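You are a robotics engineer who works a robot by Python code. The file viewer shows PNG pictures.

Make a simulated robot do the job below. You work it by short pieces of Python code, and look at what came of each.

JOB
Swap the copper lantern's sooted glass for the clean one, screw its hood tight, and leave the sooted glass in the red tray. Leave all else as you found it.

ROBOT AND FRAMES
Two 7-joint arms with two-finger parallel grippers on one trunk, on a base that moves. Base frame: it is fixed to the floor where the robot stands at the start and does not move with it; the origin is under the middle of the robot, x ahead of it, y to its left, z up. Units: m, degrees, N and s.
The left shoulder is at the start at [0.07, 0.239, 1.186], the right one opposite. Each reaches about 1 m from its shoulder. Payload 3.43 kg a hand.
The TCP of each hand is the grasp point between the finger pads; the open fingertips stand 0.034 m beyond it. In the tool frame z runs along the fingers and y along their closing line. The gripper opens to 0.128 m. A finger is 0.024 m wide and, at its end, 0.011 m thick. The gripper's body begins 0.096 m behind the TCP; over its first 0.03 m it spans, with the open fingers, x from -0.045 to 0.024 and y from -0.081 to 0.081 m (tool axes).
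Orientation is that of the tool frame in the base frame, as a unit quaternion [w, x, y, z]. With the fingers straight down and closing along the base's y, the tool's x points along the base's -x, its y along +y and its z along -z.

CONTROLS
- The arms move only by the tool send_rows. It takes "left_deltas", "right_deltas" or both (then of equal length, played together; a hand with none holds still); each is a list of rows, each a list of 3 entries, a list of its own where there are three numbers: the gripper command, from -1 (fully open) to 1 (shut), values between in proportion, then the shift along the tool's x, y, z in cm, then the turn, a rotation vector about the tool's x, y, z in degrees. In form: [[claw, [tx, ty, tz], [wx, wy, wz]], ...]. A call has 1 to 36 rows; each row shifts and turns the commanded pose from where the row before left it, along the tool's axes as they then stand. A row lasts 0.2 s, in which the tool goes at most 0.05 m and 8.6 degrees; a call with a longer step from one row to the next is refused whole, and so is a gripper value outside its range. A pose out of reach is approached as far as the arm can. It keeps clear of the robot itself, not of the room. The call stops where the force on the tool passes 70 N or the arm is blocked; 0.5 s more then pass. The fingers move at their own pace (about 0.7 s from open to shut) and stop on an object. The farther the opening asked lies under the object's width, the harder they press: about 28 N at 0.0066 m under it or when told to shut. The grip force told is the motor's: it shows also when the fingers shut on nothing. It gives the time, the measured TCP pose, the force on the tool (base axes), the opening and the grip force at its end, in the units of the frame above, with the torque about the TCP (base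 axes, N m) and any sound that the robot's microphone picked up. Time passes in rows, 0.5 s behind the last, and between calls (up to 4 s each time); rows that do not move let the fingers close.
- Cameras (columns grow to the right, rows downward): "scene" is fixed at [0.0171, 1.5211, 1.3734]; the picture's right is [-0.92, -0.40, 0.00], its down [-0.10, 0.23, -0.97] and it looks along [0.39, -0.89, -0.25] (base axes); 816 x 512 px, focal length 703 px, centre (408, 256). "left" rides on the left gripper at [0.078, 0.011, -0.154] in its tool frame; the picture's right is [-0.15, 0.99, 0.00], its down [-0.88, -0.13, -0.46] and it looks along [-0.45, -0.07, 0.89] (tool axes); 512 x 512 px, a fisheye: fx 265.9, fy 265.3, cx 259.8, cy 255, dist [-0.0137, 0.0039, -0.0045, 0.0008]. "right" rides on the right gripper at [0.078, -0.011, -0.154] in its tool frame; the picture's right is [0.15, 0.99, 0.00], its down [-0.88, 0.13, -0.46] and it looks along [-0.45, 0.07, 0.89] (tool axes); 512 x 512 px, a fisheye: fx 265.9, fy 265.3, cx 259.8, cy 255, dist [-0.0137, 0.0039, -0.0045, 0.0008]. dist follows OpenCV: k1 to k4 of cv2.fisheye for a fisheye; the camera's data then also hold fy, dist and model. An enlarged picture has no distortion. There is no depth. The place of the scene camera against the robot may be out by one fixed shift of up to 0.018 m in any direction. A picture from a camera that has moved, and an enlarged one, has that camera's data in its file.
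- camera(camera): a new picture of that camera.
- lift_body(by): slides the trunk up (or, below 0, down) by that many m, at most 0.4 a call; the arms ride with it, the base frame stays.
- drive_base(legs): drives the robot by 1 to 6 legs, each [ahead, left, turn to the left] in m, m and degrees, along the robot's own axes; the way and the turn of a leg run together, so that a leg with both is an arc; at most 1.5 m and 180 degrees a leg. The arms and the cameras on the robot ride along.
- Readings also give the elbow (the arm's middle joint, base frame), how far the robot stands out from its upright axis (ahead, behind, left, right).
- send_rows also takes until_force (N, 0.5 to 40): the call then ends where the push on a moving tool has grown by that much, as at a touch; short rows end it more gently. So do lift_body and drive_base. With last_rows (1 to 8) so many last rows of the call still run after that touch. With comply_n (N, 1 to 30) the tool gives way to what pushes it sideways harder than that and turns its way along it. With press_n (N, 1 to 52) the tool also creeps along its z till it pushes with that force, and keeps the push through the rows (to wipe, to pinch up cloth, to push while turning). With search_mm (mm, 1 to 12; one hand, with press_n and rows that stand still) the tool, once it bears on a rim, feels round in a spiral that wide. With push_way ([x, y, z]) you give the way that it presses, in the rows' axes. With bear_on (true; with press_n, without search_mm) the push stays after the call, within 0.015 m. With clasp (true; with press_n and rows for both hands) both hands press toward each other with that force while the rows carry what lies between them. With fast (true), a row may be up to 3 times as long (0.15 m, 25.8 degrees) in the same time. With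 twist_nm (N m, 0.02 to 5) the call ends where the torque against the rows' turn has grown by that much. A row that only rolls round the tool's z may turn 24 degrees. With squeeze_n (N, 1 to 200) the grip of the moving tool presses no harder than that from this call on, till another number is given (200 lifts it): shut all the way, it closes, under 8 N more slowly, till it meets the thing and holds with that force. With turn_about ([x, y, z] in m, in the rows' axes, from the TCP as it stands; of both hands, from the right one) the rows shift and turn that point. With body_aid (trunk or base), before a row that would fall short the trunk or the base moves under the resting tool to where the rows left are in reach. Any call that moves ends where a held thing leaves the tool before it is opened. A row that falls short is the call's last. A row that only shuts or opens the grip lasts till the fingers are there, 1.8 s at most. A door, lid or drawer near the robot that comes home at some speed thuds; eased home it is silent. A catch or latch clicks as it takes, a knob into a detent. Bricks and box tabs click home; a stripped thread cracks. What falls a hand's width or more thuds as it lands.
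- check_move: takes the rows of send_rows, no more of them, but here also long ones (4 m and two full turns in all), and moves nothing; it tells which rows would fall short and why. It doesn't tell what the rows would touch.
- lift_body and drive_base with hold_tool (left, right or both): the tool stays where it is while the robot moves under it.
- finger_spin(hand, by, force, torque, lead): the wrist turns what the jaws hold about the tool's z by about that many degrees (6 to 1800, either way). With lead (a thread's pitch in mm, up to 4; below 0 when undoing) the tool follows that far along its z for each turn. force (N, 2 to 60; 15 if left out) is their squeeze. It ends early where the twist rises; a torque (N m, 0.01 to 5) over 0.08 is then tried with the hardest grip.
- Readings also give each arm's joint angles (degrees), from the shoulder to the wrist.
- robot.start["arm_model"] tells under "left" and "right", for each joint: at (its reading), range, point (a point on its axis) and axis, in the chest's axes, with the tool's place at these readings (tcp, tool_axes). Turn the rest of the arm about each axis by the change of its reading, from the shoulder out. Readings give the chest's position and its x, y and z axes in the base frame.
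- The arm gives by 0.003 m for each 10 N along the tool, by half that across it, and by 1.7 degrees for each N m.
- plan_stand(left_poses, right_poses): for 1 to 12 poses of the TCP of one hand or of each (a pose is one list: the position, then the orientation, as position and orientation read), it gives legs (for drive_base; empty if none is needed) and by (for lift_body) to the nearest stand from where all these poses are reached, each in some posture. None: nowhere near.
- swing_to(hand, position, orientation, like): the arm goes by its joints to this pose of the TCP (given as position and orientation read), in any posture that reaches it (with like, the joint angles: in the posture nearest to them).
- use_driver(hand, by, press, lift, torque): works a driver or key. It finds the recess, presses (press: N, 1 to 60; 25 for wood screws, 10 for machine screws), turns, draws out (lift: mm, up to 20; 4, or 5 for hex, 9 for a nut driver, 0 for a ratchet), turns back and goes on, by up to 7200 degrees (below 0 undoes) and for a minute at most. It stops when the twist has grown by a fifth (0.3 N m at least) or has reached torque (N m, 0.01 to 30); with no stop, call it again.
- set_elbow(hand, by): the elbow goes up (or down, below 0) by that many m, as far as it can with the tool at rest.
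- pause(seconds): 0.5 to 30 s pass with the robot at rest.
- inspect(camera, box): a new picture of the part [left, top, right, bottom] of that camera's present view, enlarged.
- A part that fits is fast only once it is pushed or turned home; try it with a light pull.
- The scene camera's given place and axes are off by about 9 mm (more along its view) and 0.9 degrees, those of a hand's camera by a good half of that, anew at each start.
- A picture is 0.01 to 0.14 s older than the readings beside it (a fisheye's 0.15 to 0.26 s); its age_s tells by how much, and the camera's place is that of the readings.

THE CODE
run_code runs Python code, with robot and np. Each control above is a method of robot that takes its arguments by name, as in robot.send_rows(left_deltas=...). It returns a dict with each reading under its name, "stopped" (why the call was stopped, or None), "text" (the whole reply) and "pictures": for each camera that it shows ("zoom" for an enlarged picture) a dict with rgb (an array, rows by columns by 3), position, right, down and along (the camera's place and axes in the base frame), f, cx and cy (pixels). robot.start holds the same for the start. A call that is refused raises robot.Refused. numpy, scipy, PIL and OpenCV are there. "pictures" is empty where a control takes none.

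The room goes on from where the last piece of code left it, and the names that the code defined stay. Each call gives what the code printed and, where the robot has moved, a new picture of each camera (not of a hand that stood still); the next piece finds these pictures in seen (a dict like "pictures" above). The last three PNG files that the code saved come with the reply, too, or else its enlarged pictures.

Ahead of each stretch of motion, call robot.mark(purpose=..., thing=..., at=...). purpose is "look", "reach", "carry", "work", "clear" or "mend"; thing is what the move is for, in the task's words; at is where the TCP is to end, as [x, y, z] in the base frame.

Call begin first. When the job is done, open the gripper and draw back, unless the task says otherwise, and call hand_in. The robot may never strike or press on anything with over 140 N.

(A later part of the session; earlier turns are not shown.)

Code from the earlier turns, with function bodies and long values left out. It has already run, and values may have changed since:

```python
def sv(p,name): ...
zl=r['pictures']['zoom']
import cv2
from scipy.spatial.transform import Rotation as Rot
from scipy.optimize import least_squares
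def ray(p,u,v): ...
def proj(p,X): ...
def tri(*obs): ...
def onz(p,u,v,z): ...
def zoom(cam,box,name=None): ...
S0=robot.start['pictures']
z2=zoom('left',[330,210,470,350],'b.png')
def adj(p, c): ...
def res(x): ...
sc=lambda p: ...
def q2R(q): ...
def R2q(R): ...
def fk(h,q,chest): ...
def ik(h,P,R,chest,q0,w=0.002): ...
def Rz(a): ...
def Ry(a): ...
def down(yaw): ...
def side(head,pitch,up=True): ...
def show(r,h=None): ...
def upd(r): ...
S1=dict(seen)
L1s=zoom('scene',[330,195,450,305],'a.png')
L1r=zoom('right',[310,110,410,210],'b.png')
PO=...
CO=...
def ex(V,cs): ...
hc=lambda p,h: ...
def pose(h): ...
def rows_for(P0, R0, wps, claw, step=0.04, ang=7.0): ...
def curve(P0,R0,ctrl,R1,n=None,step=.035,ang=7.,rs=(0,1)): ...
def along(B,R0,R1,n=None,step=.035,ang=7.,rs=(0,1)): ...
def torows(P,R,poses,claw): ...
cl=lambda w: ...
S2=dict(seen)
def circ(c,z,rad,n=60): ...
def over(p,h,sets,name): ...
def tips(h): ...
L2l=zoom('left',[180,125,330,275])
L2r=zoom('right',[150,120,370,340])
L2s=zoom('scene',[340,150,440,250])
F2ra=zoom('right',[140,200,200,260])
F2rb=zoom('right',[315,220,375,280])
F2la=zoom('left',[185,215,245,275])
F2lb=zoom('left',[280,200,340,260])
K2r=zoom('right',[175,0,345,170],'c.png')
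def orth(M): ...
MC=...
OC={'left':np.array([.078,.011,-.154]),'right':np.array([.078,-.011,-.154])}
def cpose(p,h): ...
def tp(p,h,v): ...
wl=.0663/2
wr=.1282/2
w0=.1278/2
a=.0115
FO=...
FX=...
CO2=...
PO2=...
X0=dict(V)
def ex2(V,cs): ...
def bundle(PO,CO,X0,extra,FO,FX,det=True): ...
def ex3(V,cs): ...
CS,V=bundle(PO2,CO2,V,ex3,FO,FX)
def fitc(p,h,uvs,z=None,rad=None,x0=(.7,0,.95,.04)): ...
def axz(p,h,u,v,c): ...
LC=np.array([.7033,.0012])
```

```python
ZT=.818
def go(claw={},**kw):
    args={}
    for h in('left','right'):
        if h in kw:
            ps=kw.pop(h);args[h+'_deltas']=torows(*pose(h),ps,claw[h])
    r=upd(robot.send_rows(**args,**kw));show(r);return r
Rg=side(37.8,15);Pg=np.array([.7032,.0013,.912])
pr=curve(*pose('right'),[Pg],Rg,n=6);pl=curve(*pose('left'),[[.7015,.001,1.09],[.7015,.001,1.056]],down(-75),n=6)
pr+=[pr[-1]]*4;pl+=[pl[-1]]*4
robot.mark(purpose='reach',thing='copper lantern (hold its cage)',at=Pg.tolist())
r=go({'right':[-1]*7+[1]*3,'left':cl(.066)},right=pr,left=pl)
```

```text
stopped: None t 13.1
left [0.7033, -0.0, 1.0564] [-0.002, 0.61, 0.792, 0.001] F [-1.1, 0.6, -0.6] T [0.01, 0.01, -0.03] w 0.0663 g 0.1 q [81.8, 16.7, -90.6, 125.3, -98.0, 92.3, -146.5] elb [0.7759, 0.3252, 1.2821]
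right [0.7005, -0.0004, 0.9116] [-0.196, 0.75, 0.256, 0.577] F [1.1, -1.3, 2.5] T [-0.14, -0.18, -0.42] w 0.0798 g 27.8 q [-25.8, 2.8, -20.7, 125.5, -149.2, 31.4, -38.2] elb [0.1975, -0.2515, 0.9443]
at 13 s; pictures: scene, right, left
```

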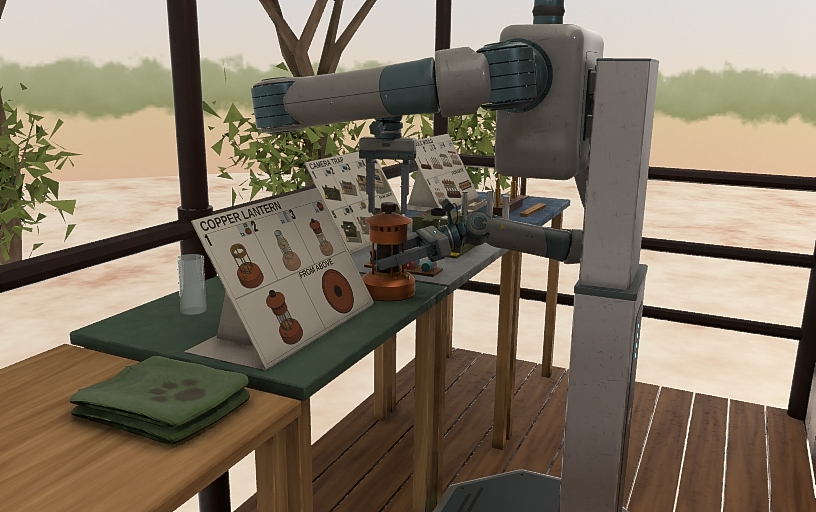

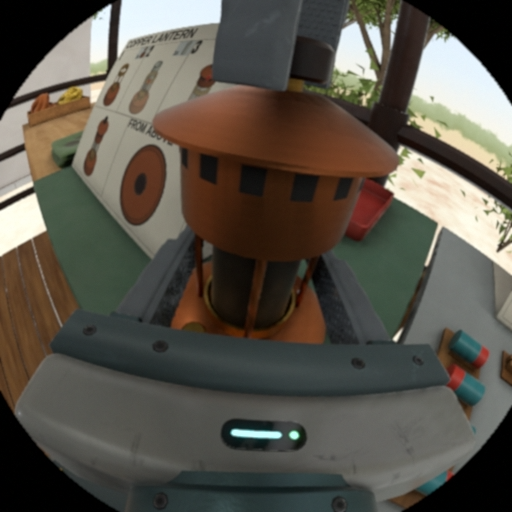

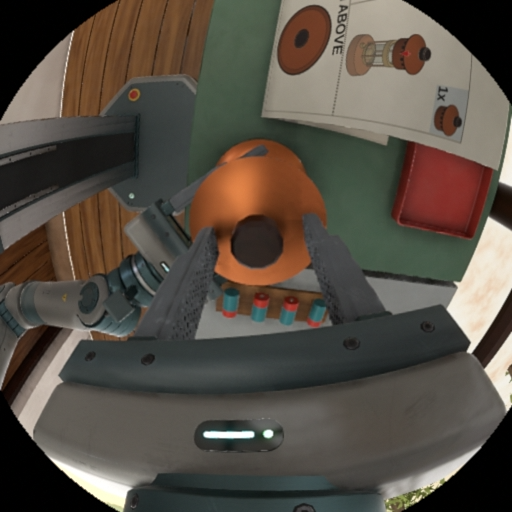

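```python
S3=dict(seen)
L3l=zoom('left',[180,135,335,290],'a.png');L3r=zoom('right',[140,20,410,290],'b.png');L3s=zoom('scene',[330,190,450,305],'c.png')
for h in('left','right'):print(cpose(S3[h],h)[0])
def edgefit(p,h,C,arc=(0,360),win=8,n=90,z=None,rad=None,it=2,sign=0):
    from scipy.ndimage import map_coordinates,gaussian_filter
    im=gaussian_filter(p['rgb'].astype(float),(1,1,0));q=adj(p,CS[h]);C=np.array(C,float)
    for k in range(it):
        t=np.radians(np.linspace(*arc,n));e=np.stack([np.cos(t),np.sin(t),0*t],1)
        A=proj(q,C[:3]+e*C[3]);T=proj(q,C[:3]+e*C[3]+np.stack([-np.sin(t),np.cos(t),0*t],1)*1e-4)-A
        N=np.stack([T[:,1],-T[:,0]],1);N/=np.linalg.norm(N,axis=1)[:,None];ss=np.arange(-win,win+.01,.5);uv=[]
        for a_,n_ in zip(A,N):
            pts=a_+ss[:,None]*n_
            if pts.min()<1 or pts[:,0].max()>im.shape[1]-2 or pts[:,1].max()>im.shape[0]-2:continue
            v=np.stack([map_coordinates(im[...,c],[pts[:,1],pts[:,0]],order=1) for c in range(3)],1)
            g=np.linalg.norm(np.gradient(v,axis=0),axis=1);uv.append(pts[g.argmax()])
        uv=np.array(uv)
        for j in range(4):
            C,f=fitc(p,h,uv,z=z,rad=rad,x0=C);f=abs(f[:len(uv)]);uv=uv[f<=max(.3,np.quantile(f,.85))]
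        win=max(3,win/2)
    return C,len(uv),float(f.mean())
C=edgefit(L3l,'left',[.701,0,1.0005,.0578],rad=.0578,win=14);print(C)
P,R=cpose(L3l,'left');print(R.T@(C[0][:3]-P))
print(edgefit(L3r,'right',[.701,0,1.0005,.0578],arc=(130,310),rad=.0578,win=14))
```

```text
[0.7025 0.0011 1.0551]
[0.7009 0.0029 0.9136]
(array([ 0.7008, -0.0004,  1.0004,  0.0578]), 70, 0.08857142857142856)
[-0.0012 -0.0021  0.0548]
(array([0.6964, 0.0012, 1.0034, 0.0578]), 55, 0.3578125)
at 13 s; pictures: a.png, b.png, c.png
```

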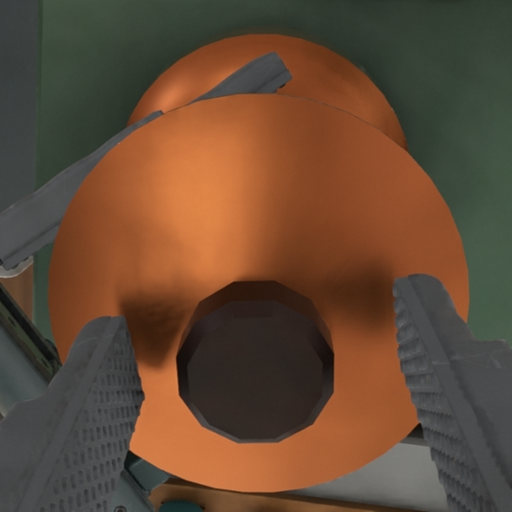

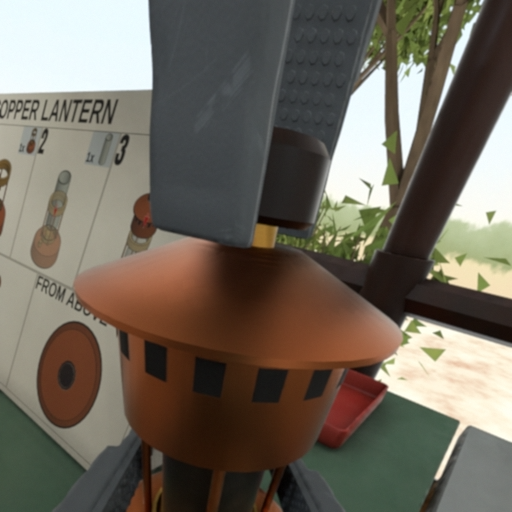

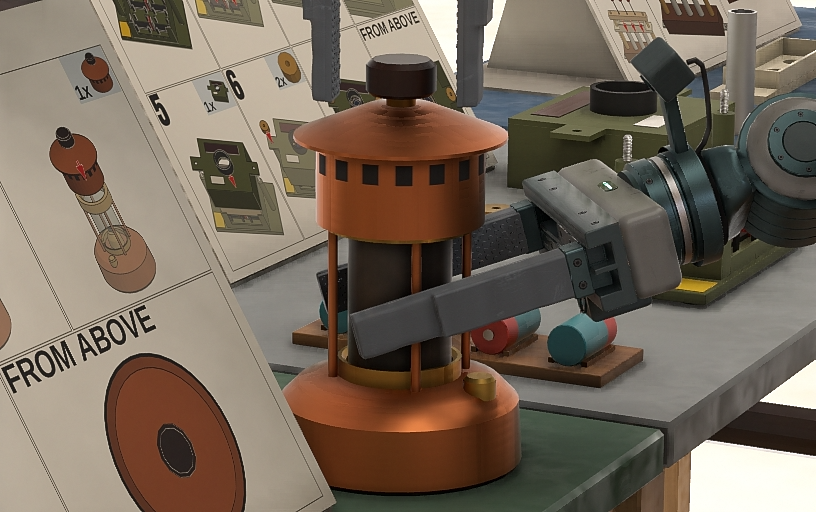

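```python
robot.mark(purpose='reach',thing="lantern's hood knob",at=[.7008,-.0004,1.055])
Z=[0,0,0]
r=upd(robot.send_rows(left_deltas=[[cl(.05),[-.12,-.21,.05],Z],[1,Z,Z],[1,Z,Z]]));show(r)
if np.linalg.norm(r['left_wrist_force'])<10 and .033<r['left_width']<.042:
    robot.mark(purpose='work',thing="unscrew the lantern's hood",at=[.7008,-.0004,1.056])
    r=upd(robot.send_rows(left_deltas=[[1,[0,0,-.3*d/360],[0,0,-d]] for d in(5,10,15,18,18,18,18,18)],twist_nm=1.5));show(r);print(r['text'])
```

```text
stopped: None t 14.0
left [0.6999, 0.0001, 1.0553] [-0.003, 0.609, 0.793, 0.001] F [0.2, 1.6, 3.2] T [-0.14, 0.15, -0.05] w 0.037 g 28.5 q [81.8, 16.5, -90.7, 125.4, -98.0, 92.3, -146.1] elb [0.7774, 0.3276, 1.2818]
right [0.7005, -0.0004, 0.9116] [-0.196, 0.751, 0.255, 0.577] F [1.9, -3.5, 3.3] T [0.15, 0.06, 0.65] w 0.0798 g 27.5 q [-25.8, 2.8, -20.7, 125.5, -149.3, 31.4, -38.2] elb [0.1975, -0.2515, 0.9443]
stopped: None t 16.2
left [0.6994, -0.0012, 1.0561] [0.001, -0.384, 0.923, 0.001] F [0.3, 2.7, 1.4] T [-0.01, 0.02, -0.02] w 0.037 g 26.8 q [78.7, 16.4, -87.4, 125.5, -99.2, 96.0, -26.3] elb [0.7712, 0.3269, 1.2659]
right [0.7002, -0.0004, 0.9115] [-0.196, 0.751, 0.257, 0.576] F [1.0, -1.7, 3.1] T [-0.15, 0.06, -0.12] w 0.0798 g 27.9 q [-25.8, 2.9, -20.7, 125.5, -149.3, 31.5, -38.3] elb [0.1975, -0.2515, 0.9443]
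time_s: 16.2
left_position: [0.6994, -0.0012, 1.0561]
left_orientation: [0.001, -0.384, 0.923, 0.001]
left_wrist_force: [0.3, 2.7, 1.4]
left_ft_torque: [-0.01, 0.02, -0.02]
left_width: 0.037
left_grip_force: 26.8
left_joint angles: [78.7, 16.4, -87.4, 125.5, -99.2, 96.0, -26.3]
left_elbow: [0.7712, 0.3269, 1.2659]
right_position: [0.7002, -0.0004, 0.9115]
right_orientation: [-0.196, 0.751, 0.257, 0.576]
right_wrist_force: [1.0, -1.7, 3.1]
right_ft_torque: [-0.15, 0.06, -0.12]
right_width: 0.0798
right_grip_force: 27.9
right_joint angles: [-25.8, 2.9, -20.7, 125.5, -149.3, 31.5, -38.3]
right_elbow: [0.1975, -0.2515, 0.9443]
left joints allow a turn about the tool's z of: [140.0, -200.0]
trunk travel left (down, up): [-0.826, 0.114]
robot x, y, heading: [0.2924, 0.0009, -0.3]
stands out: [0.559, 0.299, 0.397, 0.32]
chest position: [0.2923, -0.0006, 1.3446]
chest axes: [[1.0, -0.003, -0.002], [0.003, 1.0, 0.0], [0.002, 0.0, 1.0]]
at 16 s; pictures: scene, left
```

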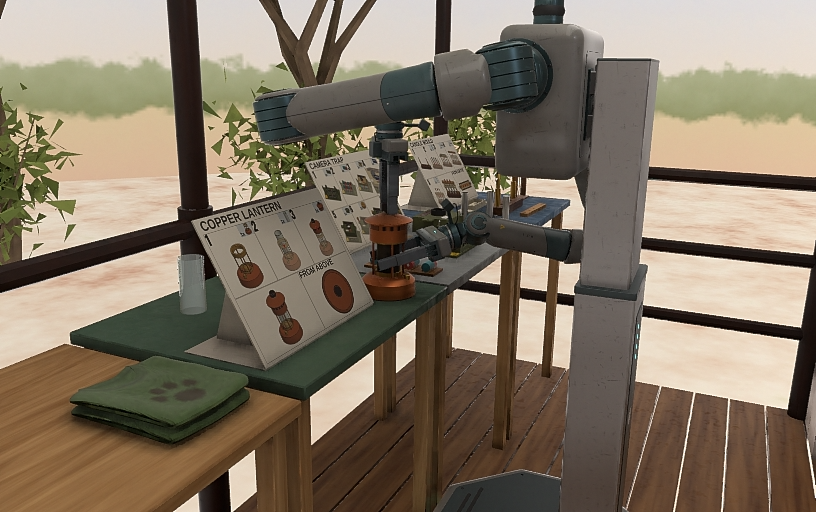

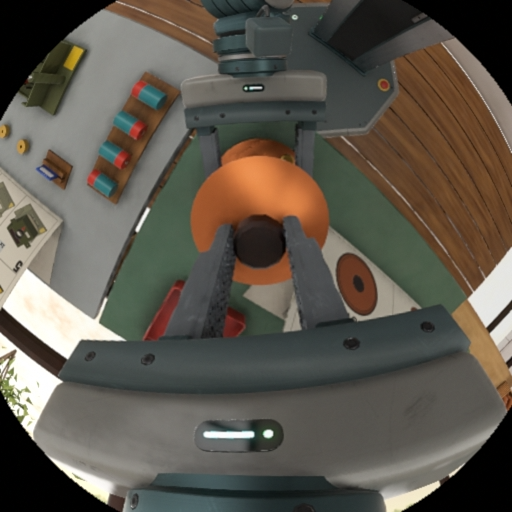

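```python
L4l=zoom('left',[180,135,335,290],'a.png');L4r=zoom('right',[140,20,410,290],'b.png');L4s=zoom('scene',[330,190,450,305],'c.png')
def shift(a,b,box):
    x0,y0,x1,y1=box;A=cv2.cvtColor(a['rgb'],cv2.COLOR_RGB2LAB)[...,1].astype(np.float32);B=cv2.cvtColor(b['rgb'],cv2.COLOR_RGB2LAB)[...,1].astype(np.float32)
    m=20;c=cv2.matchTemplate(B[y0-m:y1+m,x0-m:x1+m],A[y0:y1,x0:x1],cv2.TM_CCOEFF_NORMED);j,i=np.unravel_index(c.argmax(),c.shape)
    f=lambda l,m_,r_:(l-r_)/(2*(l-2*m_+r_))
    try:return round(i-m+f(*c[j,i-1:i+2]),2),round(j-m+f(*c[j-1:j+2,i]),2),round(float(c.max()),2)
    except:return i-m,j-m
print(shift(L3s,L4s,(285,112,515,155)),shift(L3s,L4s,(330,410,530,491)))
```

```text
(np.float64(0.98), np.float64(-1.67), 0.97) (np.float64(0.95), np.float64(0.02), 1.0)
at 16 s; pictures: a.png, b.png, c.png
```

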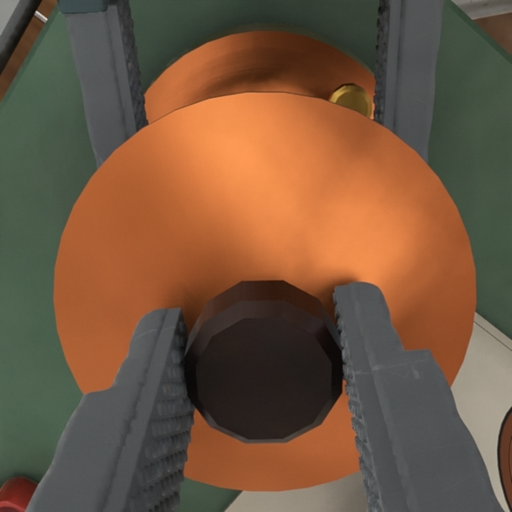

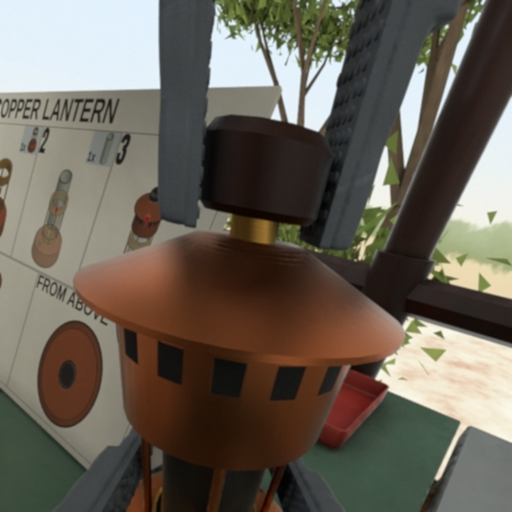

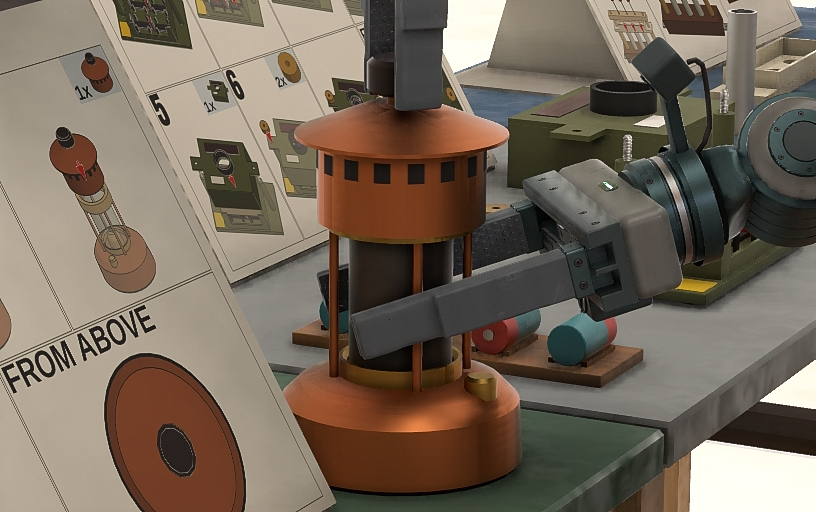

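```python
ds=[12,20,22,22,22,22,22,22,18,10]
rows=[[1,[0,0,-.3*d/360-.015],[0,0,-d]] for d in ds]
c=robot.check_move(left_deltas=rows)['text'];print(c)
if c.startswith('every'):
    r=upd(robot.send_rows(left_deltas=rows,twist_nm=1.0));show(r);print(r["left joints allow a turn about the tool's z of"])
L5r=zoom('right',[140,20,410,290],'b.png');L5s=zoom('scene',[330,190,450,305],'c.png')
print(shift(L3s,L5s,(285,112,515,155)),shift(L3s,L5s,(330,410,530,491)))
```

```text
every row is in reach
stopped: None t 18.6
left [0.6989, -0.0001, 1.0568] [-0.001, 0.878, 0.478, 0.001] F [-2.0, 3.4, -1.3] T [0.0, -0.05, -0.03] w 0.037 g 27.7 q [77.2, 16.3, -85.4, 125.7, -99.7, 98.1, 165.4] elb [0.771, 0.3259, 1.2548]
right [0.7, -0.0005, 0.9114] [-0.195, 0.75, 0.256, 0.578] F [1.4, -1.9, 3.0] T [-0.07, 0.12, 0.06] w 0.0798 g 28.2 q [-25.8, 2.9, -20.7, 125.7, -149.3, 31.6, -38.2] elb [0.1975, -0.2515, 0.9443]
[340.0, -10.0]
(np.float64(1.53), np.float64(-4.58), 0.96) (np.float64(1.39), np.float64(0.02), 1.0)
at 19 s; pictures: scene, left, b.png, c.png
```

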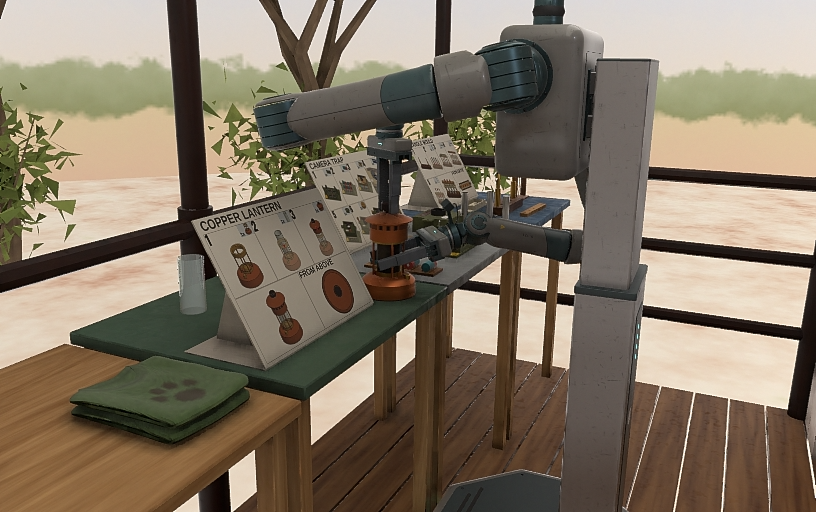

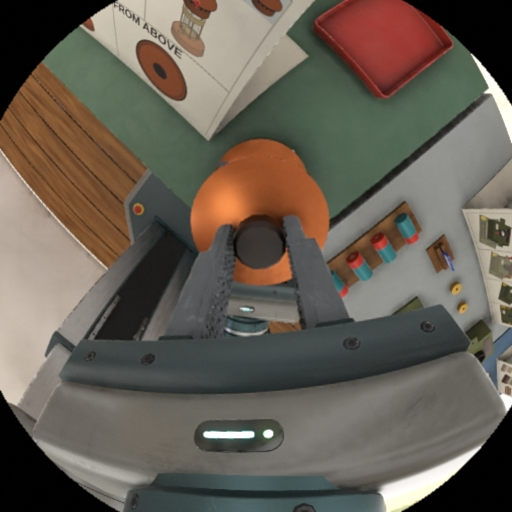

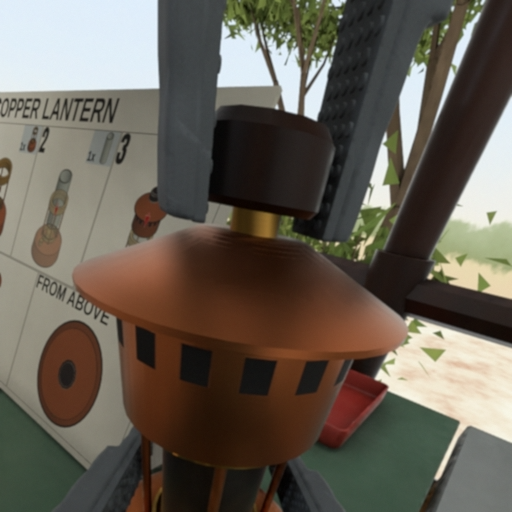

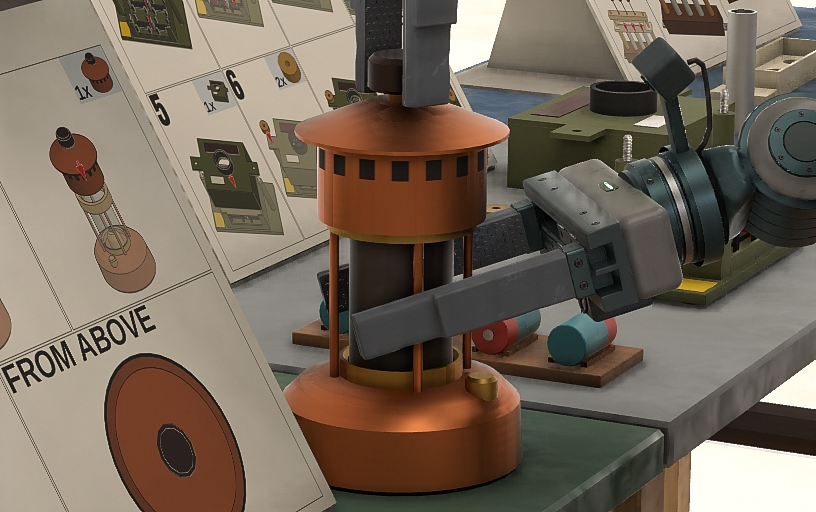

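```python
r=upd(robot.send_rows(left_deltas=[[1,[0,0,-.2],Z]]));show(r)
L6s=zoom('scene',[330,190,450,305],'c.png')
print(shift(L3s,L6s,(285,112,515,155)),shift(L3s,L6s,(330,410,530,491)))
```

```text
stopped: None t 18.9
left [0.699, -0.0001, 1.0568] [-0.001, 0.878, 0.479, 0.001] F [-2.1, 2.4, -4.8] T [-0.05, -0.15, -0.01] w 0.037 g 28.0 q [77.2, 16.3, -85.3, 125.7, -99.6, 98.1, 165.5] elb [0.771, 0.3259, 1.2548]
right [0.7001, -0.0004, 0.9114] [-0.196, 0.75, 0.257, 0.577] F [0.2, -3.6, 3.4] T [-0.17, 0.16, 0.09] w 0.0798 g 27.7 q [-25.8, 2.8, -20.7, 125.7, -149.3, 31.6, -38.2] elb [0.1975, -0.2515, 0.9443]
(np.float64(1.55), np.float64(-4.58), 0.95) (np.float64(1.39), np.float64(0.02), 1.0)
at 19 s; pictures: scene, c.png
```

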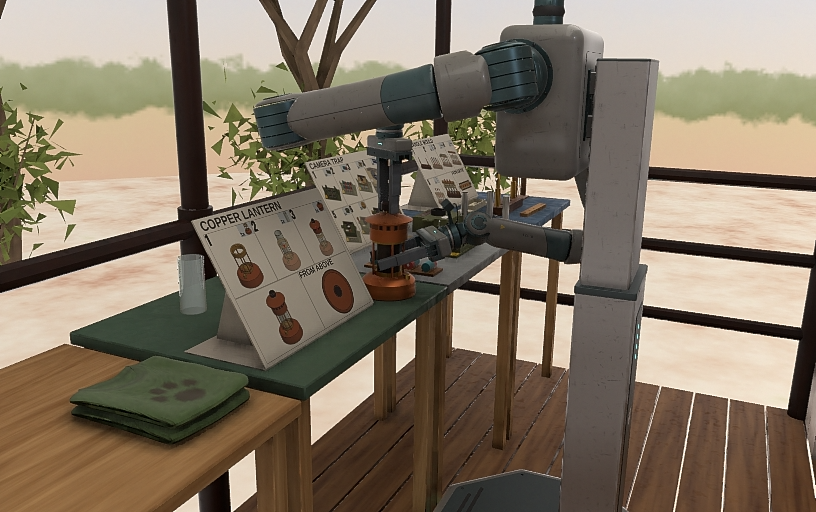

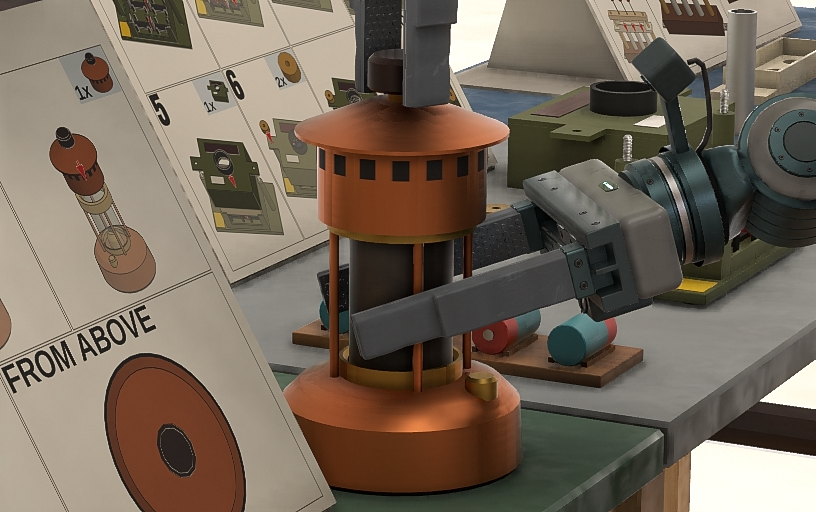

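```python
o=cl(.05)
rows=[[o,[0,0,.35],Z]]+[[o,Z,[0,0,d]] for d in [18]+[24]*11+[18]]+[[1,Z,Z],[1,Z,Z]]
r=upd(robot.send_rows(left_deltas=rows));show(r,'left')
tot=312
for k in range(3):
    rows=[[1,[0,0,-.3*20/360-(.07 if k==0 else 0)],[0,0,-20]] for i in range(5)]
    r=upd(robot.send_rows(left_deltas=rows,twist_nm=1.0));show(r,'left');tot+=100
    z=zoom('scene',[330,190,450,305],'c.png');s_=shift(L3s,z,(285,112,515,155));print(tot,s_,'expected',-tot*4.58/312)
    if r['stopped'] or -s_[1]>tot*4.58/312+1.2:break
zoom('right',[140,20,410,290],'b.png');
```

```text
stopped: None t 22.8
left [0.6994, -0.0008, 1.0551] [-0.001, 0.524, 0.852, 0.0] F [-3.6, 0.7, 2.6] T [0.04, -0.04, -0.02] w 0.0367 g 27.7 q [89.8, 15.9, -98.9, 125.5, -95.4, 83.0, -133.0] elb [0.7831, 0.3213, 1.3396]
stopped: None t 24.6
left [0.6995, 0.0004, 1.057] [-0.001, -0.316, 0.949, 0.003] F [-1.3, 2.3, -12.7] T [-0.04, 0.01, -0.06] w 0.0367 g 28.1 q [86.7, 16.2, -95.5, 125.6, -96.3, 87.0, -33.2] elb [0.7809, 0.3298, 1.3171]
412 (np.float64(1.25), np.float64(-6.34), 0.96) expected -6.047948717948718
stopped: None t 26.1
left [0.7, -0.0012, 1.0585] [-0.003, 0.931, -0.366, -0.003] F [-2.7, 1.8, -15.0] T [0.07, 0.18, -0.02] w 0.0367 g 27.9 q [83.3, 16.4, -91.6, 125.4, -97.1, 91.1, 66.4] elb [0.7781, 0.3261, 1.2961]
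512 (np.float64(0.18), np.float64(-8.8), 0.94) expected -7.515897435897436
at 26 s; pictures: scene, left, c.png, b.png
```

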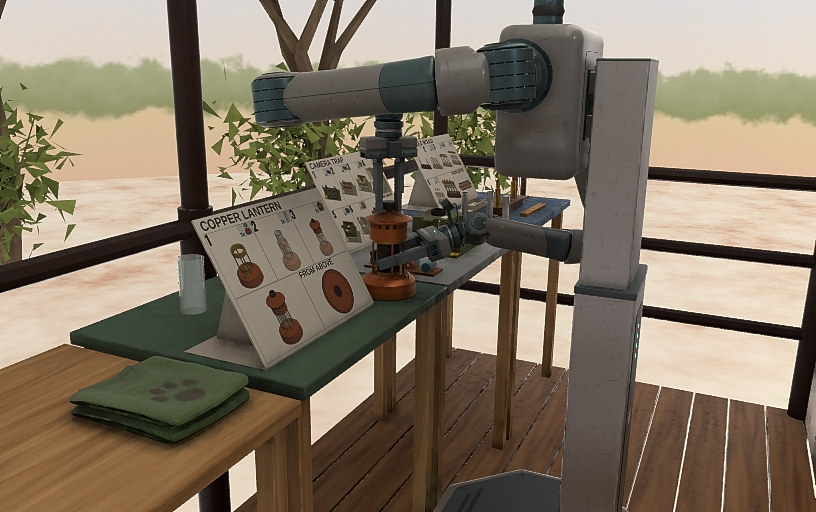

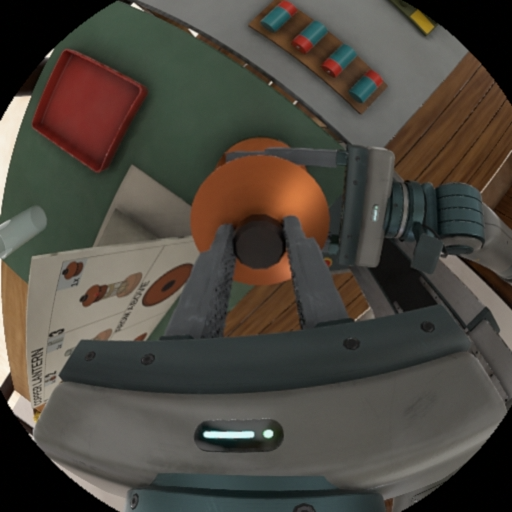

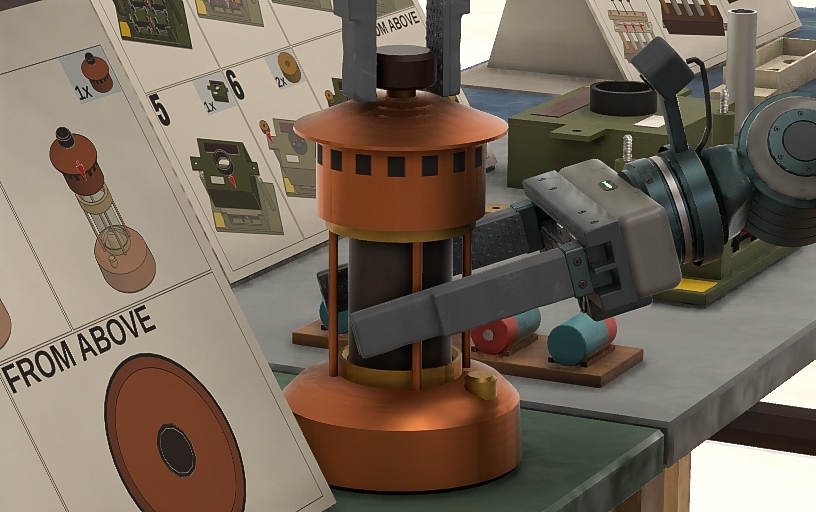

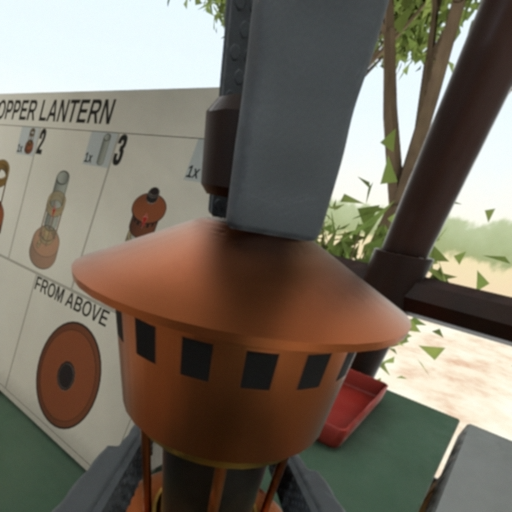

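```python
S7=dict(seen)
rows=[[1,[0,0,-.3*20/360+dz],[0,0,-20]] for dz in(.1,.08,0,0,0)]
r=upd(robot.send_rows(left_deltas=rows,twist_nm=1.0));show(r);tot+=100
z=zoom('scene',[330,190,450,305],'c.png');print(tot,shift(L3s,z,(285,112,515,155)),'expected',-tot*4.58/312,shift(L3s,z,(330,410,530,491)))
```

```text
stopped: None t 27.6
left [0.7002, -0.0013, 1.0581] [-0.002, 0.879, 0.477, 0.001] F [-2.3, 2.0, -9.2] T [0.12, -0.08, -0.01] w 0.0367 g 28.2 q [78.4, 16.3, -86.6, 125.6, -99.0, 96.8, 165.7] elb [0.7748, 0.3241, 1.2597]
right [0.7002, -0.0003, 0.9114] [-0.195, 0.751, 0.255, 0.578] F [1.0, -2.2, 4.0] T [-0.15, 0.01, -0.07] w 0.0798 g 27.7 q [-26.0, 2.7, -20.7, 125.5, -149.4, 31.2, -38.3] elb [0.1979, -0.2488, 0.9452]
612 (np.float64(1.24), np.float64(-9.09), 0.94) expected -8.983846153846153 (np.float64(1.07), np.float64(0.03), 1.0)
at 28 s; pictures: scene, left, c.png
```

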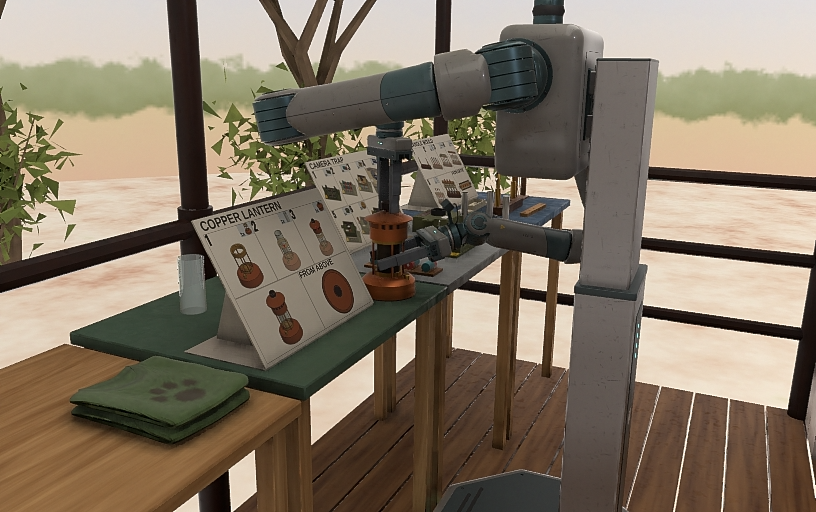

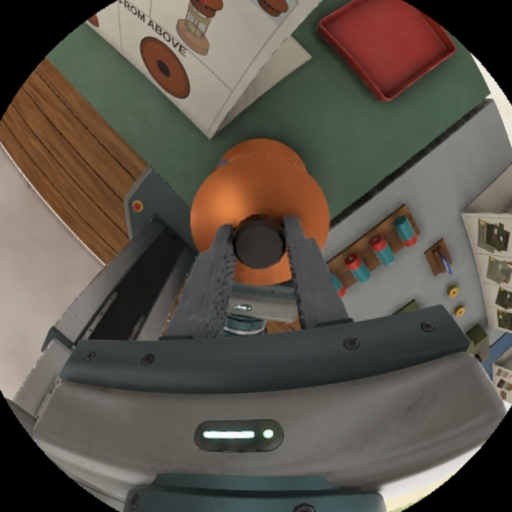

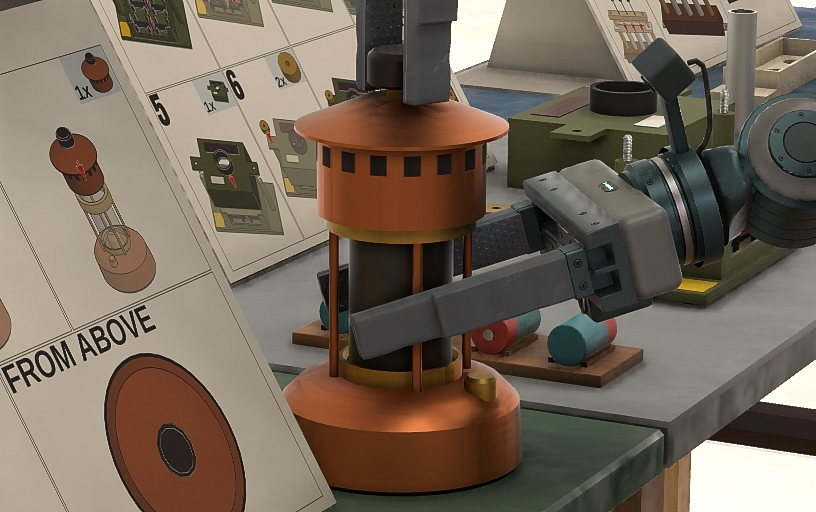

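```python
rows=[[o,[0,0,.2],Z]]+[[o,Z,[0,0,d]] for d in [18]+[24]*11+[18]]+[[1,Z,Z],[1,Z,Z]]
r=upd(robot.send_rows(left_deltas=rows));show(r,'left')
for k,n in enumerate((6,5,4)):
    rows=[[1,[0,0,-.3*20/360-(.035 if k==0 else 0)],[0,0,-20]] for i in range(n)]
    r=upd(robot.send_rows(left_deltas=rows,twist_nm=1.0));show(r,'left');tot+=20*n
    z=zoom('scene',[330,190,450,305],'c.png');s_=shift(L3s,z,(285,112,515,155));print(tot,s_,'expected',-tot*4.58/312)
    if r['stopped'] or -s_[1]>tot*4.58/312+1.2 or r['left_wrist_force'][2]>-3:break
zoom('right',[140,20,410,290],'b.png');
```

```text
stopped: None t 31.4
left [0.6984, -0.0006, 1.0606] [0.001, 0.523, 0.852, 0.002] F [-3.2, -0.1, 1.7] T [0.07, -0.11, 0.03] w 0.037 g 27.9 q [90.3, 15.7, -98.9, 125.6, -95.0, 82.9, -132.8] elb [0.7838, 0.3214, 1.3455]
stopped: None t 33.3
left [0.6994, 0.0002, 1.0626] [0.001, -0.477, 0.879, 0.002] F [-1.1, 0.8, -1.7] T [0.06, 0.07, 0.0] w 0.0369 g 28.0 q [87.3, 16.2, -95.2, 125.6, -95.4, 87.0, -13.2] elb [0.7813, 0.3231, 1.3228]
732 (np.float64(2.39), np.float64(-14.21), 0.95) expected -10.745384615384616
at 33 s; pictures: scene, left, c.png, b.png
```

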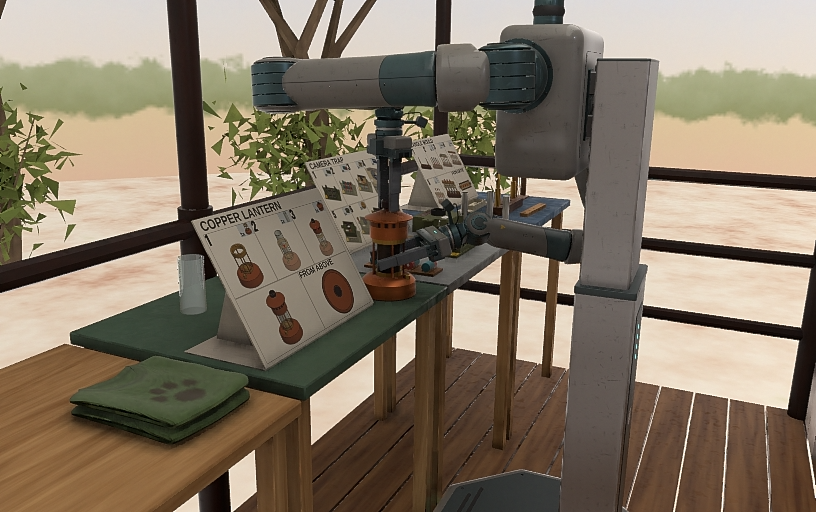

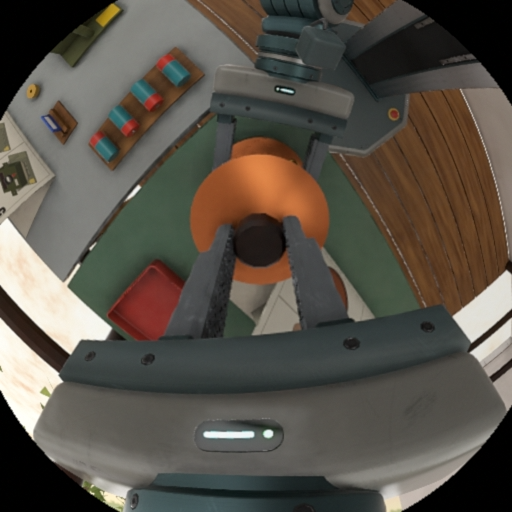

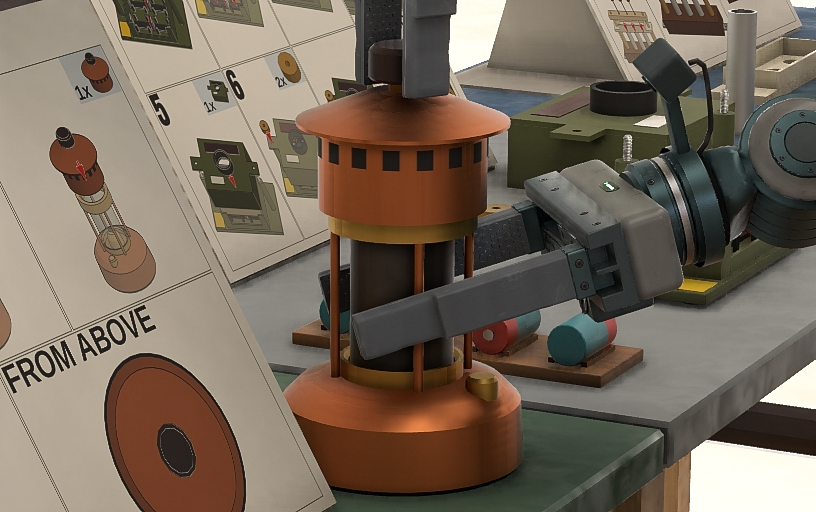

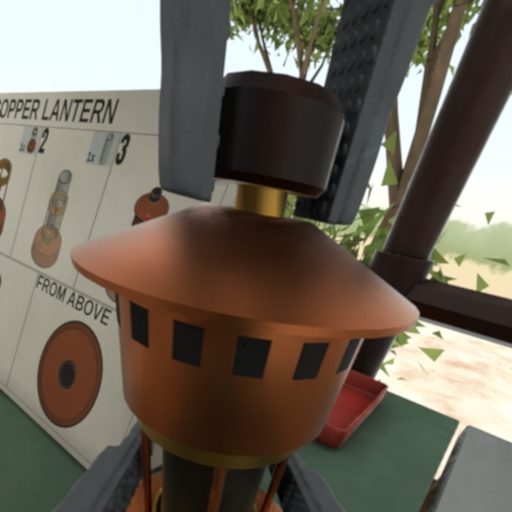

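```python
HOODFREE=(pose('left'),cpose(seen['left'],'left'));HFs=z;HFr=robot.camera(camera='right')['pictures']['right'];print(HOODFREE)
print('tray',[onz(hc(S7['left'],'left'),*uv,.843) for uv in((147,89),(101,171),(33,124),(66,49))])
robot.mark(purpose='carry',thing="lantern's hood, aside on the table",at=[.85,-.04,.92])
r=upd(robot.send_rows(left_deltas=[[1,[0,0,-.5],Z]]*4,until_force=10));show(r,'left')
if not r['stopped'] and r['left_wrist_force'][2]>-5:
    def rounded(P0,wps,rad=.025):
        pts=[np.array(P0,float)]+[np.array(w,float) for w in wps];out=[pts[0]]
        for a_,b_,c_ in zip(pts,pts[1:],pts[2:]):
            la,lc=np.linalg.norm(a_-b_),np.linalg.norm(c_-b_);k=min(rad,la*.5,lc*.5)
            A=b_+(a_-b_)*k/la;C=b_+(c_-b_)*k/lc
            out+=[(1-t)**2*A+2*t*(1-t)*b_+t*t*C for t in np.linspace(0,1,20)]
        return np.array(out+[pts[-1]])
    P,R=pose('left')
    ps=along(rounded(P,[[P[0],P[1],1.145],[.85,-.04,1.145],[.85,-.04,.932]],.03),R,down(45),step=.028,rs=(.2,.8))
    r=go({'left':1},left=ps)
```

```text
((array([0.6994, 0.0002, 1.0626]), array([[-0.545 , -0.8384, -0.0001],
       [-0.8384,  0.545 ,  0.0045],
       [-0.0037,  0.0026, -1.    ]])), (array([0.7003, 0.001 , 1.0601]), array([[-0.5426, -0.84  , -0.0033],
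       [-0.84  ,  0.5425,  0.0058],
       [-0.0031,  0.006 , -1.    ]])))
tray [array([ 0.9153, -0.0163,  0.843 ]), array([0.9147, 0.1281, 0.843 ]), array([1.1015, 0.1361, 0.843 ]), array([ 1.1069, -0.0073,  0.843 ])]
stopped: None t 34.5
left [0.6992, -0.0015, 1.0828] [0.0, -0.477, 0.879, 0.0] F [0.2, 0.8, -2.2] T [-0.02, 0.01, -0.03] w 0.0369 g 28.0 q [89.0, 16.2, -93.4, 125.9, -93.0, 87.7, -13.0] elb [0.7793, 0.3261, 1.3331]
stopped: None t 38.6
left [0.8521, -0.0387, 0.9305] [0.0, -0.384, 0.923, 0.002] F [0.1, 0.5, -1.5] T [-0.03, 0.01, -0.04] w 0.0369 g 27.5 q [77.2, 10.2, -99.7, 90.2, -102.9, 78.6, -52.3] elb [0.775, 0.2836, 1.2438]
right [0.6998, 0.0016, 0.912] [-0.197, 0.75, 0.257, 0.577] F [-2.3, -1.0, 0.8] T [0.0, -0.33, -0.13] w 0.0798 g 27.8 q [-26.0, 2.8, -20.8, 125.7, -149.4, 31.4, -38.3] elb [0.2009, -0.2489, 0.9439]
at 39 s; pictures: scene, left
```

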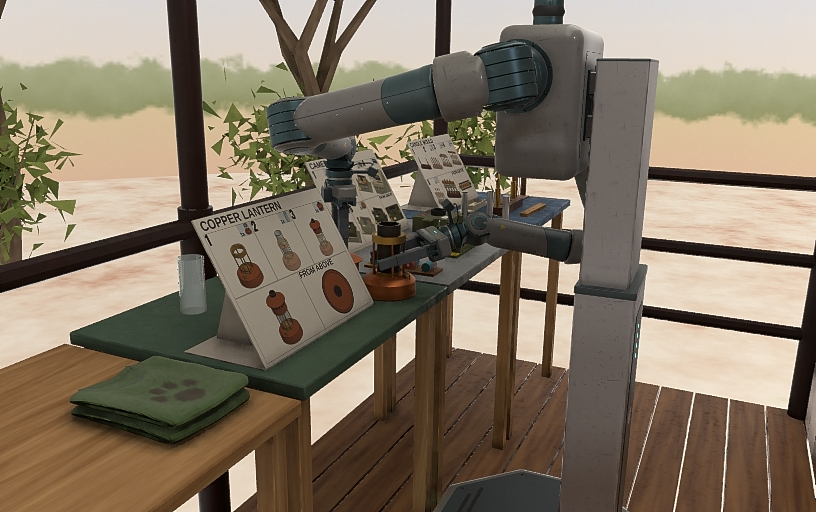

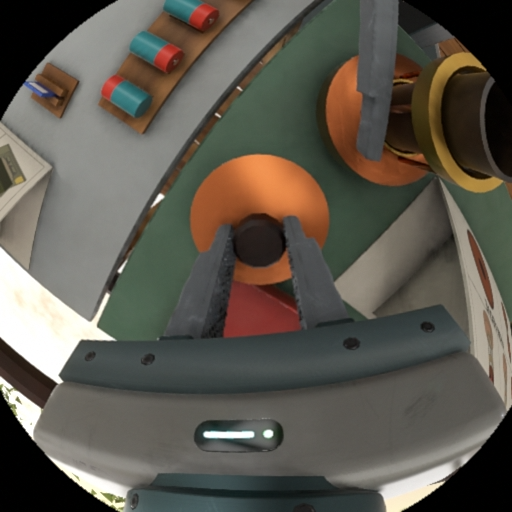

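```python
r=upd(robot.send_rows(left_deltas=[[1,[0,0,.3],Z]]*8,until_force=3));show(r,'left')
HOODAT=pose('left');HOODl=robot.camera(camera='left')['pictures']['left'];print(cpose(HOODl,'left')[0])
G8r=zoom('right',[150,90,390,330],'b.png');G8s=zoom('scene',[330,190,450,305],'c.png')
```

```text
stopped: stopped in row 7 (left hand): the force on the tool changed by as much as was asked; the commanded pose now lies on the row's line, as far along as the tool got t 40.5
left [0.8518, -0.0382, 0.9183] [0.0, -0.384, 0.923, 0.001] F [0.9, 0.0, -0.1] T [-0.02, -0.05, 0.01] w 0.0369 g 28.3 q [76.2, 10.0, -100.3, 89.6, -103.9, 77.7, -52.4] elb [0.7752, 0.2828, 1.235]
[ 0.8515 -0.0383  0.9177]
at 40 s; pictures: scene, left, b.png, c.png
```

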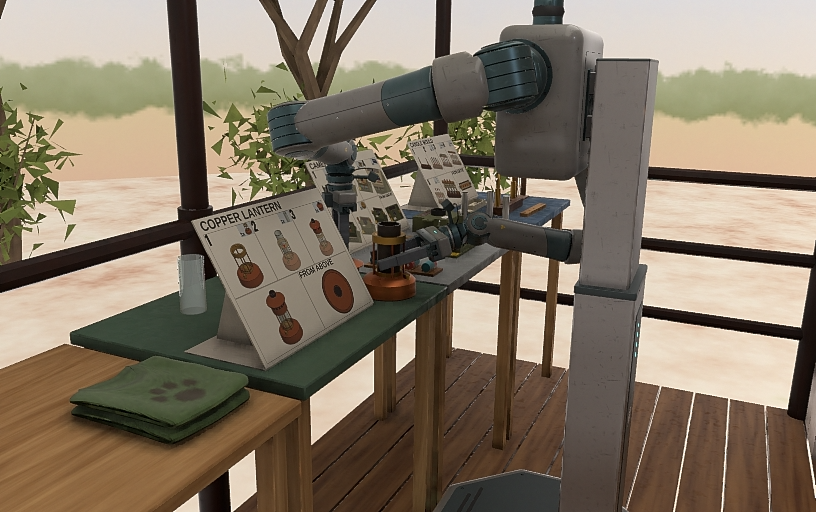

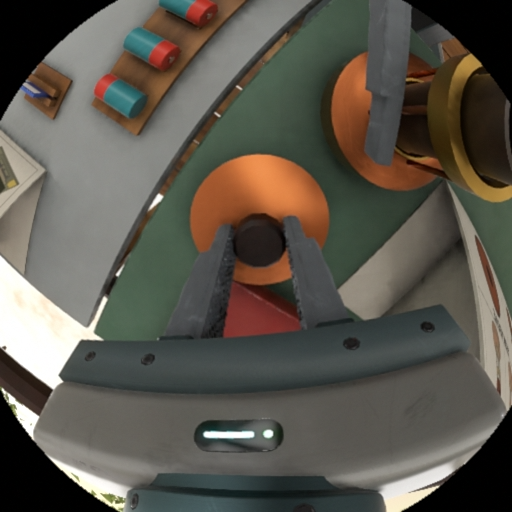

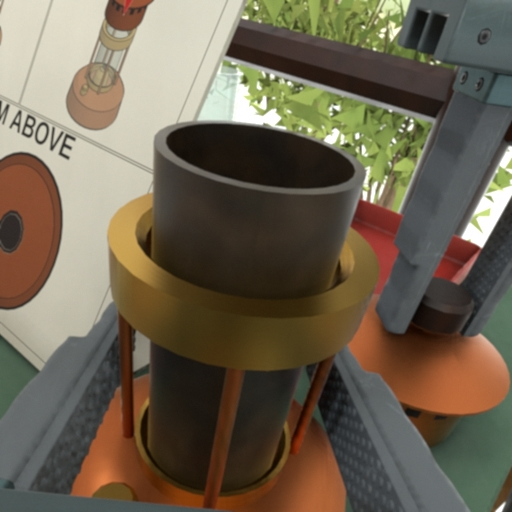

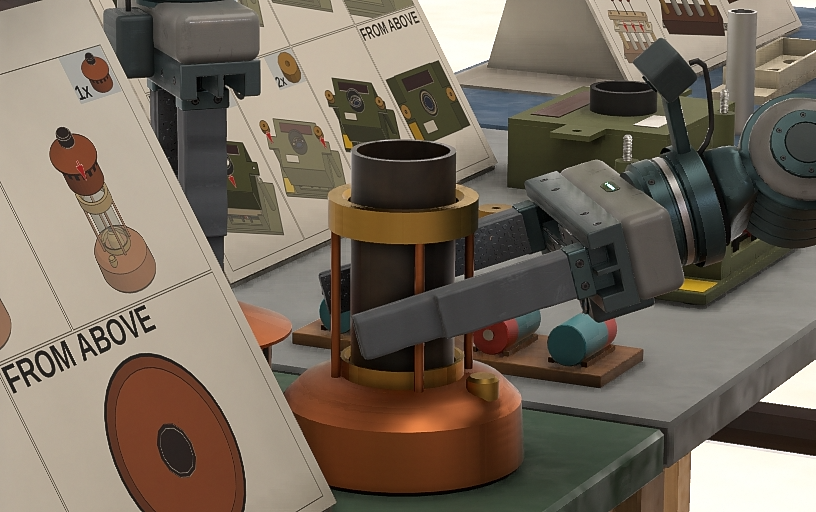

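```python
for uv in((351,151),(456,151),(329,197),(479,197),(329,226)):print(uv,axz(G8s,'scene',*uv,[.701,0]))
print('glass',edgefit(G8r,'right',fitc(G8r,'right',[(154,140),(230,121),(364,174),(270,194),(180,172)],rad=.028)[0],rad=.028,win=3))
robot.mark(purpose='clear',thing="lantern's hood",at=[.852,-.038,1.0])
r=upd(robot.send_rows(left_deltas=[[cl(.078),Z,Z]]));show(r,'left')
robot.mark(purpose='reach',thing="sooted glass",at=[.6995,0,1.006])
P,R=pose('left')
r=go({'left':cl(.078)},left=along(rounded(P,[[P[0],P[1],1.06],[.6995,0,1.06],[.6995,0,1.018]],.035),R,down(38),step=.03,rs=(.2,.8)))
```

```text
(351, 151) [0.7275 0.0128 0.992 ]
(456, 151) [ 0.6762 -0.0109  0.9925]
(329, 197) [0.738  0.0182 0.9666]
(479, 197) [ 0.6645 -0.0158  0.9673]
(329, 226) [0.738  0.0182 0.9505]
glass (array([ 0.5714, -0.0844,  1.0283,  0.028 ]), 3, 0.0)
stopped: None t 41.4
left [0.8514, -0.038, 0.9183] [0.0, -0.384, 0.923, 0.002] F [-0.2, 0.5, 0.2] T [0.0, 0.0, -0.01] w 0.0776 g 0.0 q [76.2, 10.1, -100.3, 89.6, -103.9, 77.7, -52.3] elb [0.7752, 0.2828, 1.235]
stopped: None t 44.4
left [0.6979, -0.0004, 1.0183] [0.002, -0.322, 0.947, 0.002] F [-0.2, 0.3, -0.4] T [-0.01, -0.02, 0.02] w 0.0776 g 0.1 q [82.8, 16.0, -98.2, 124.6, -101.7, 86.0, -32.6] elb [0.7763, 0.3222, 1.2856]
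right [0.6998, 0.0014, 0.9123] [-0.196, 0.75, 0.256, 0.577] F [-4.7, 0.2, 0.7] T [-0.27, 0.14, 0.14] w 0.0798 g 28.0 q [-26.1, 2.7, -20.7, 125.7, -149.4, 31.4, -38.3] elb [0.1995, -0.2469, 0.9461]
at 44 s; pictures: scene, left
```

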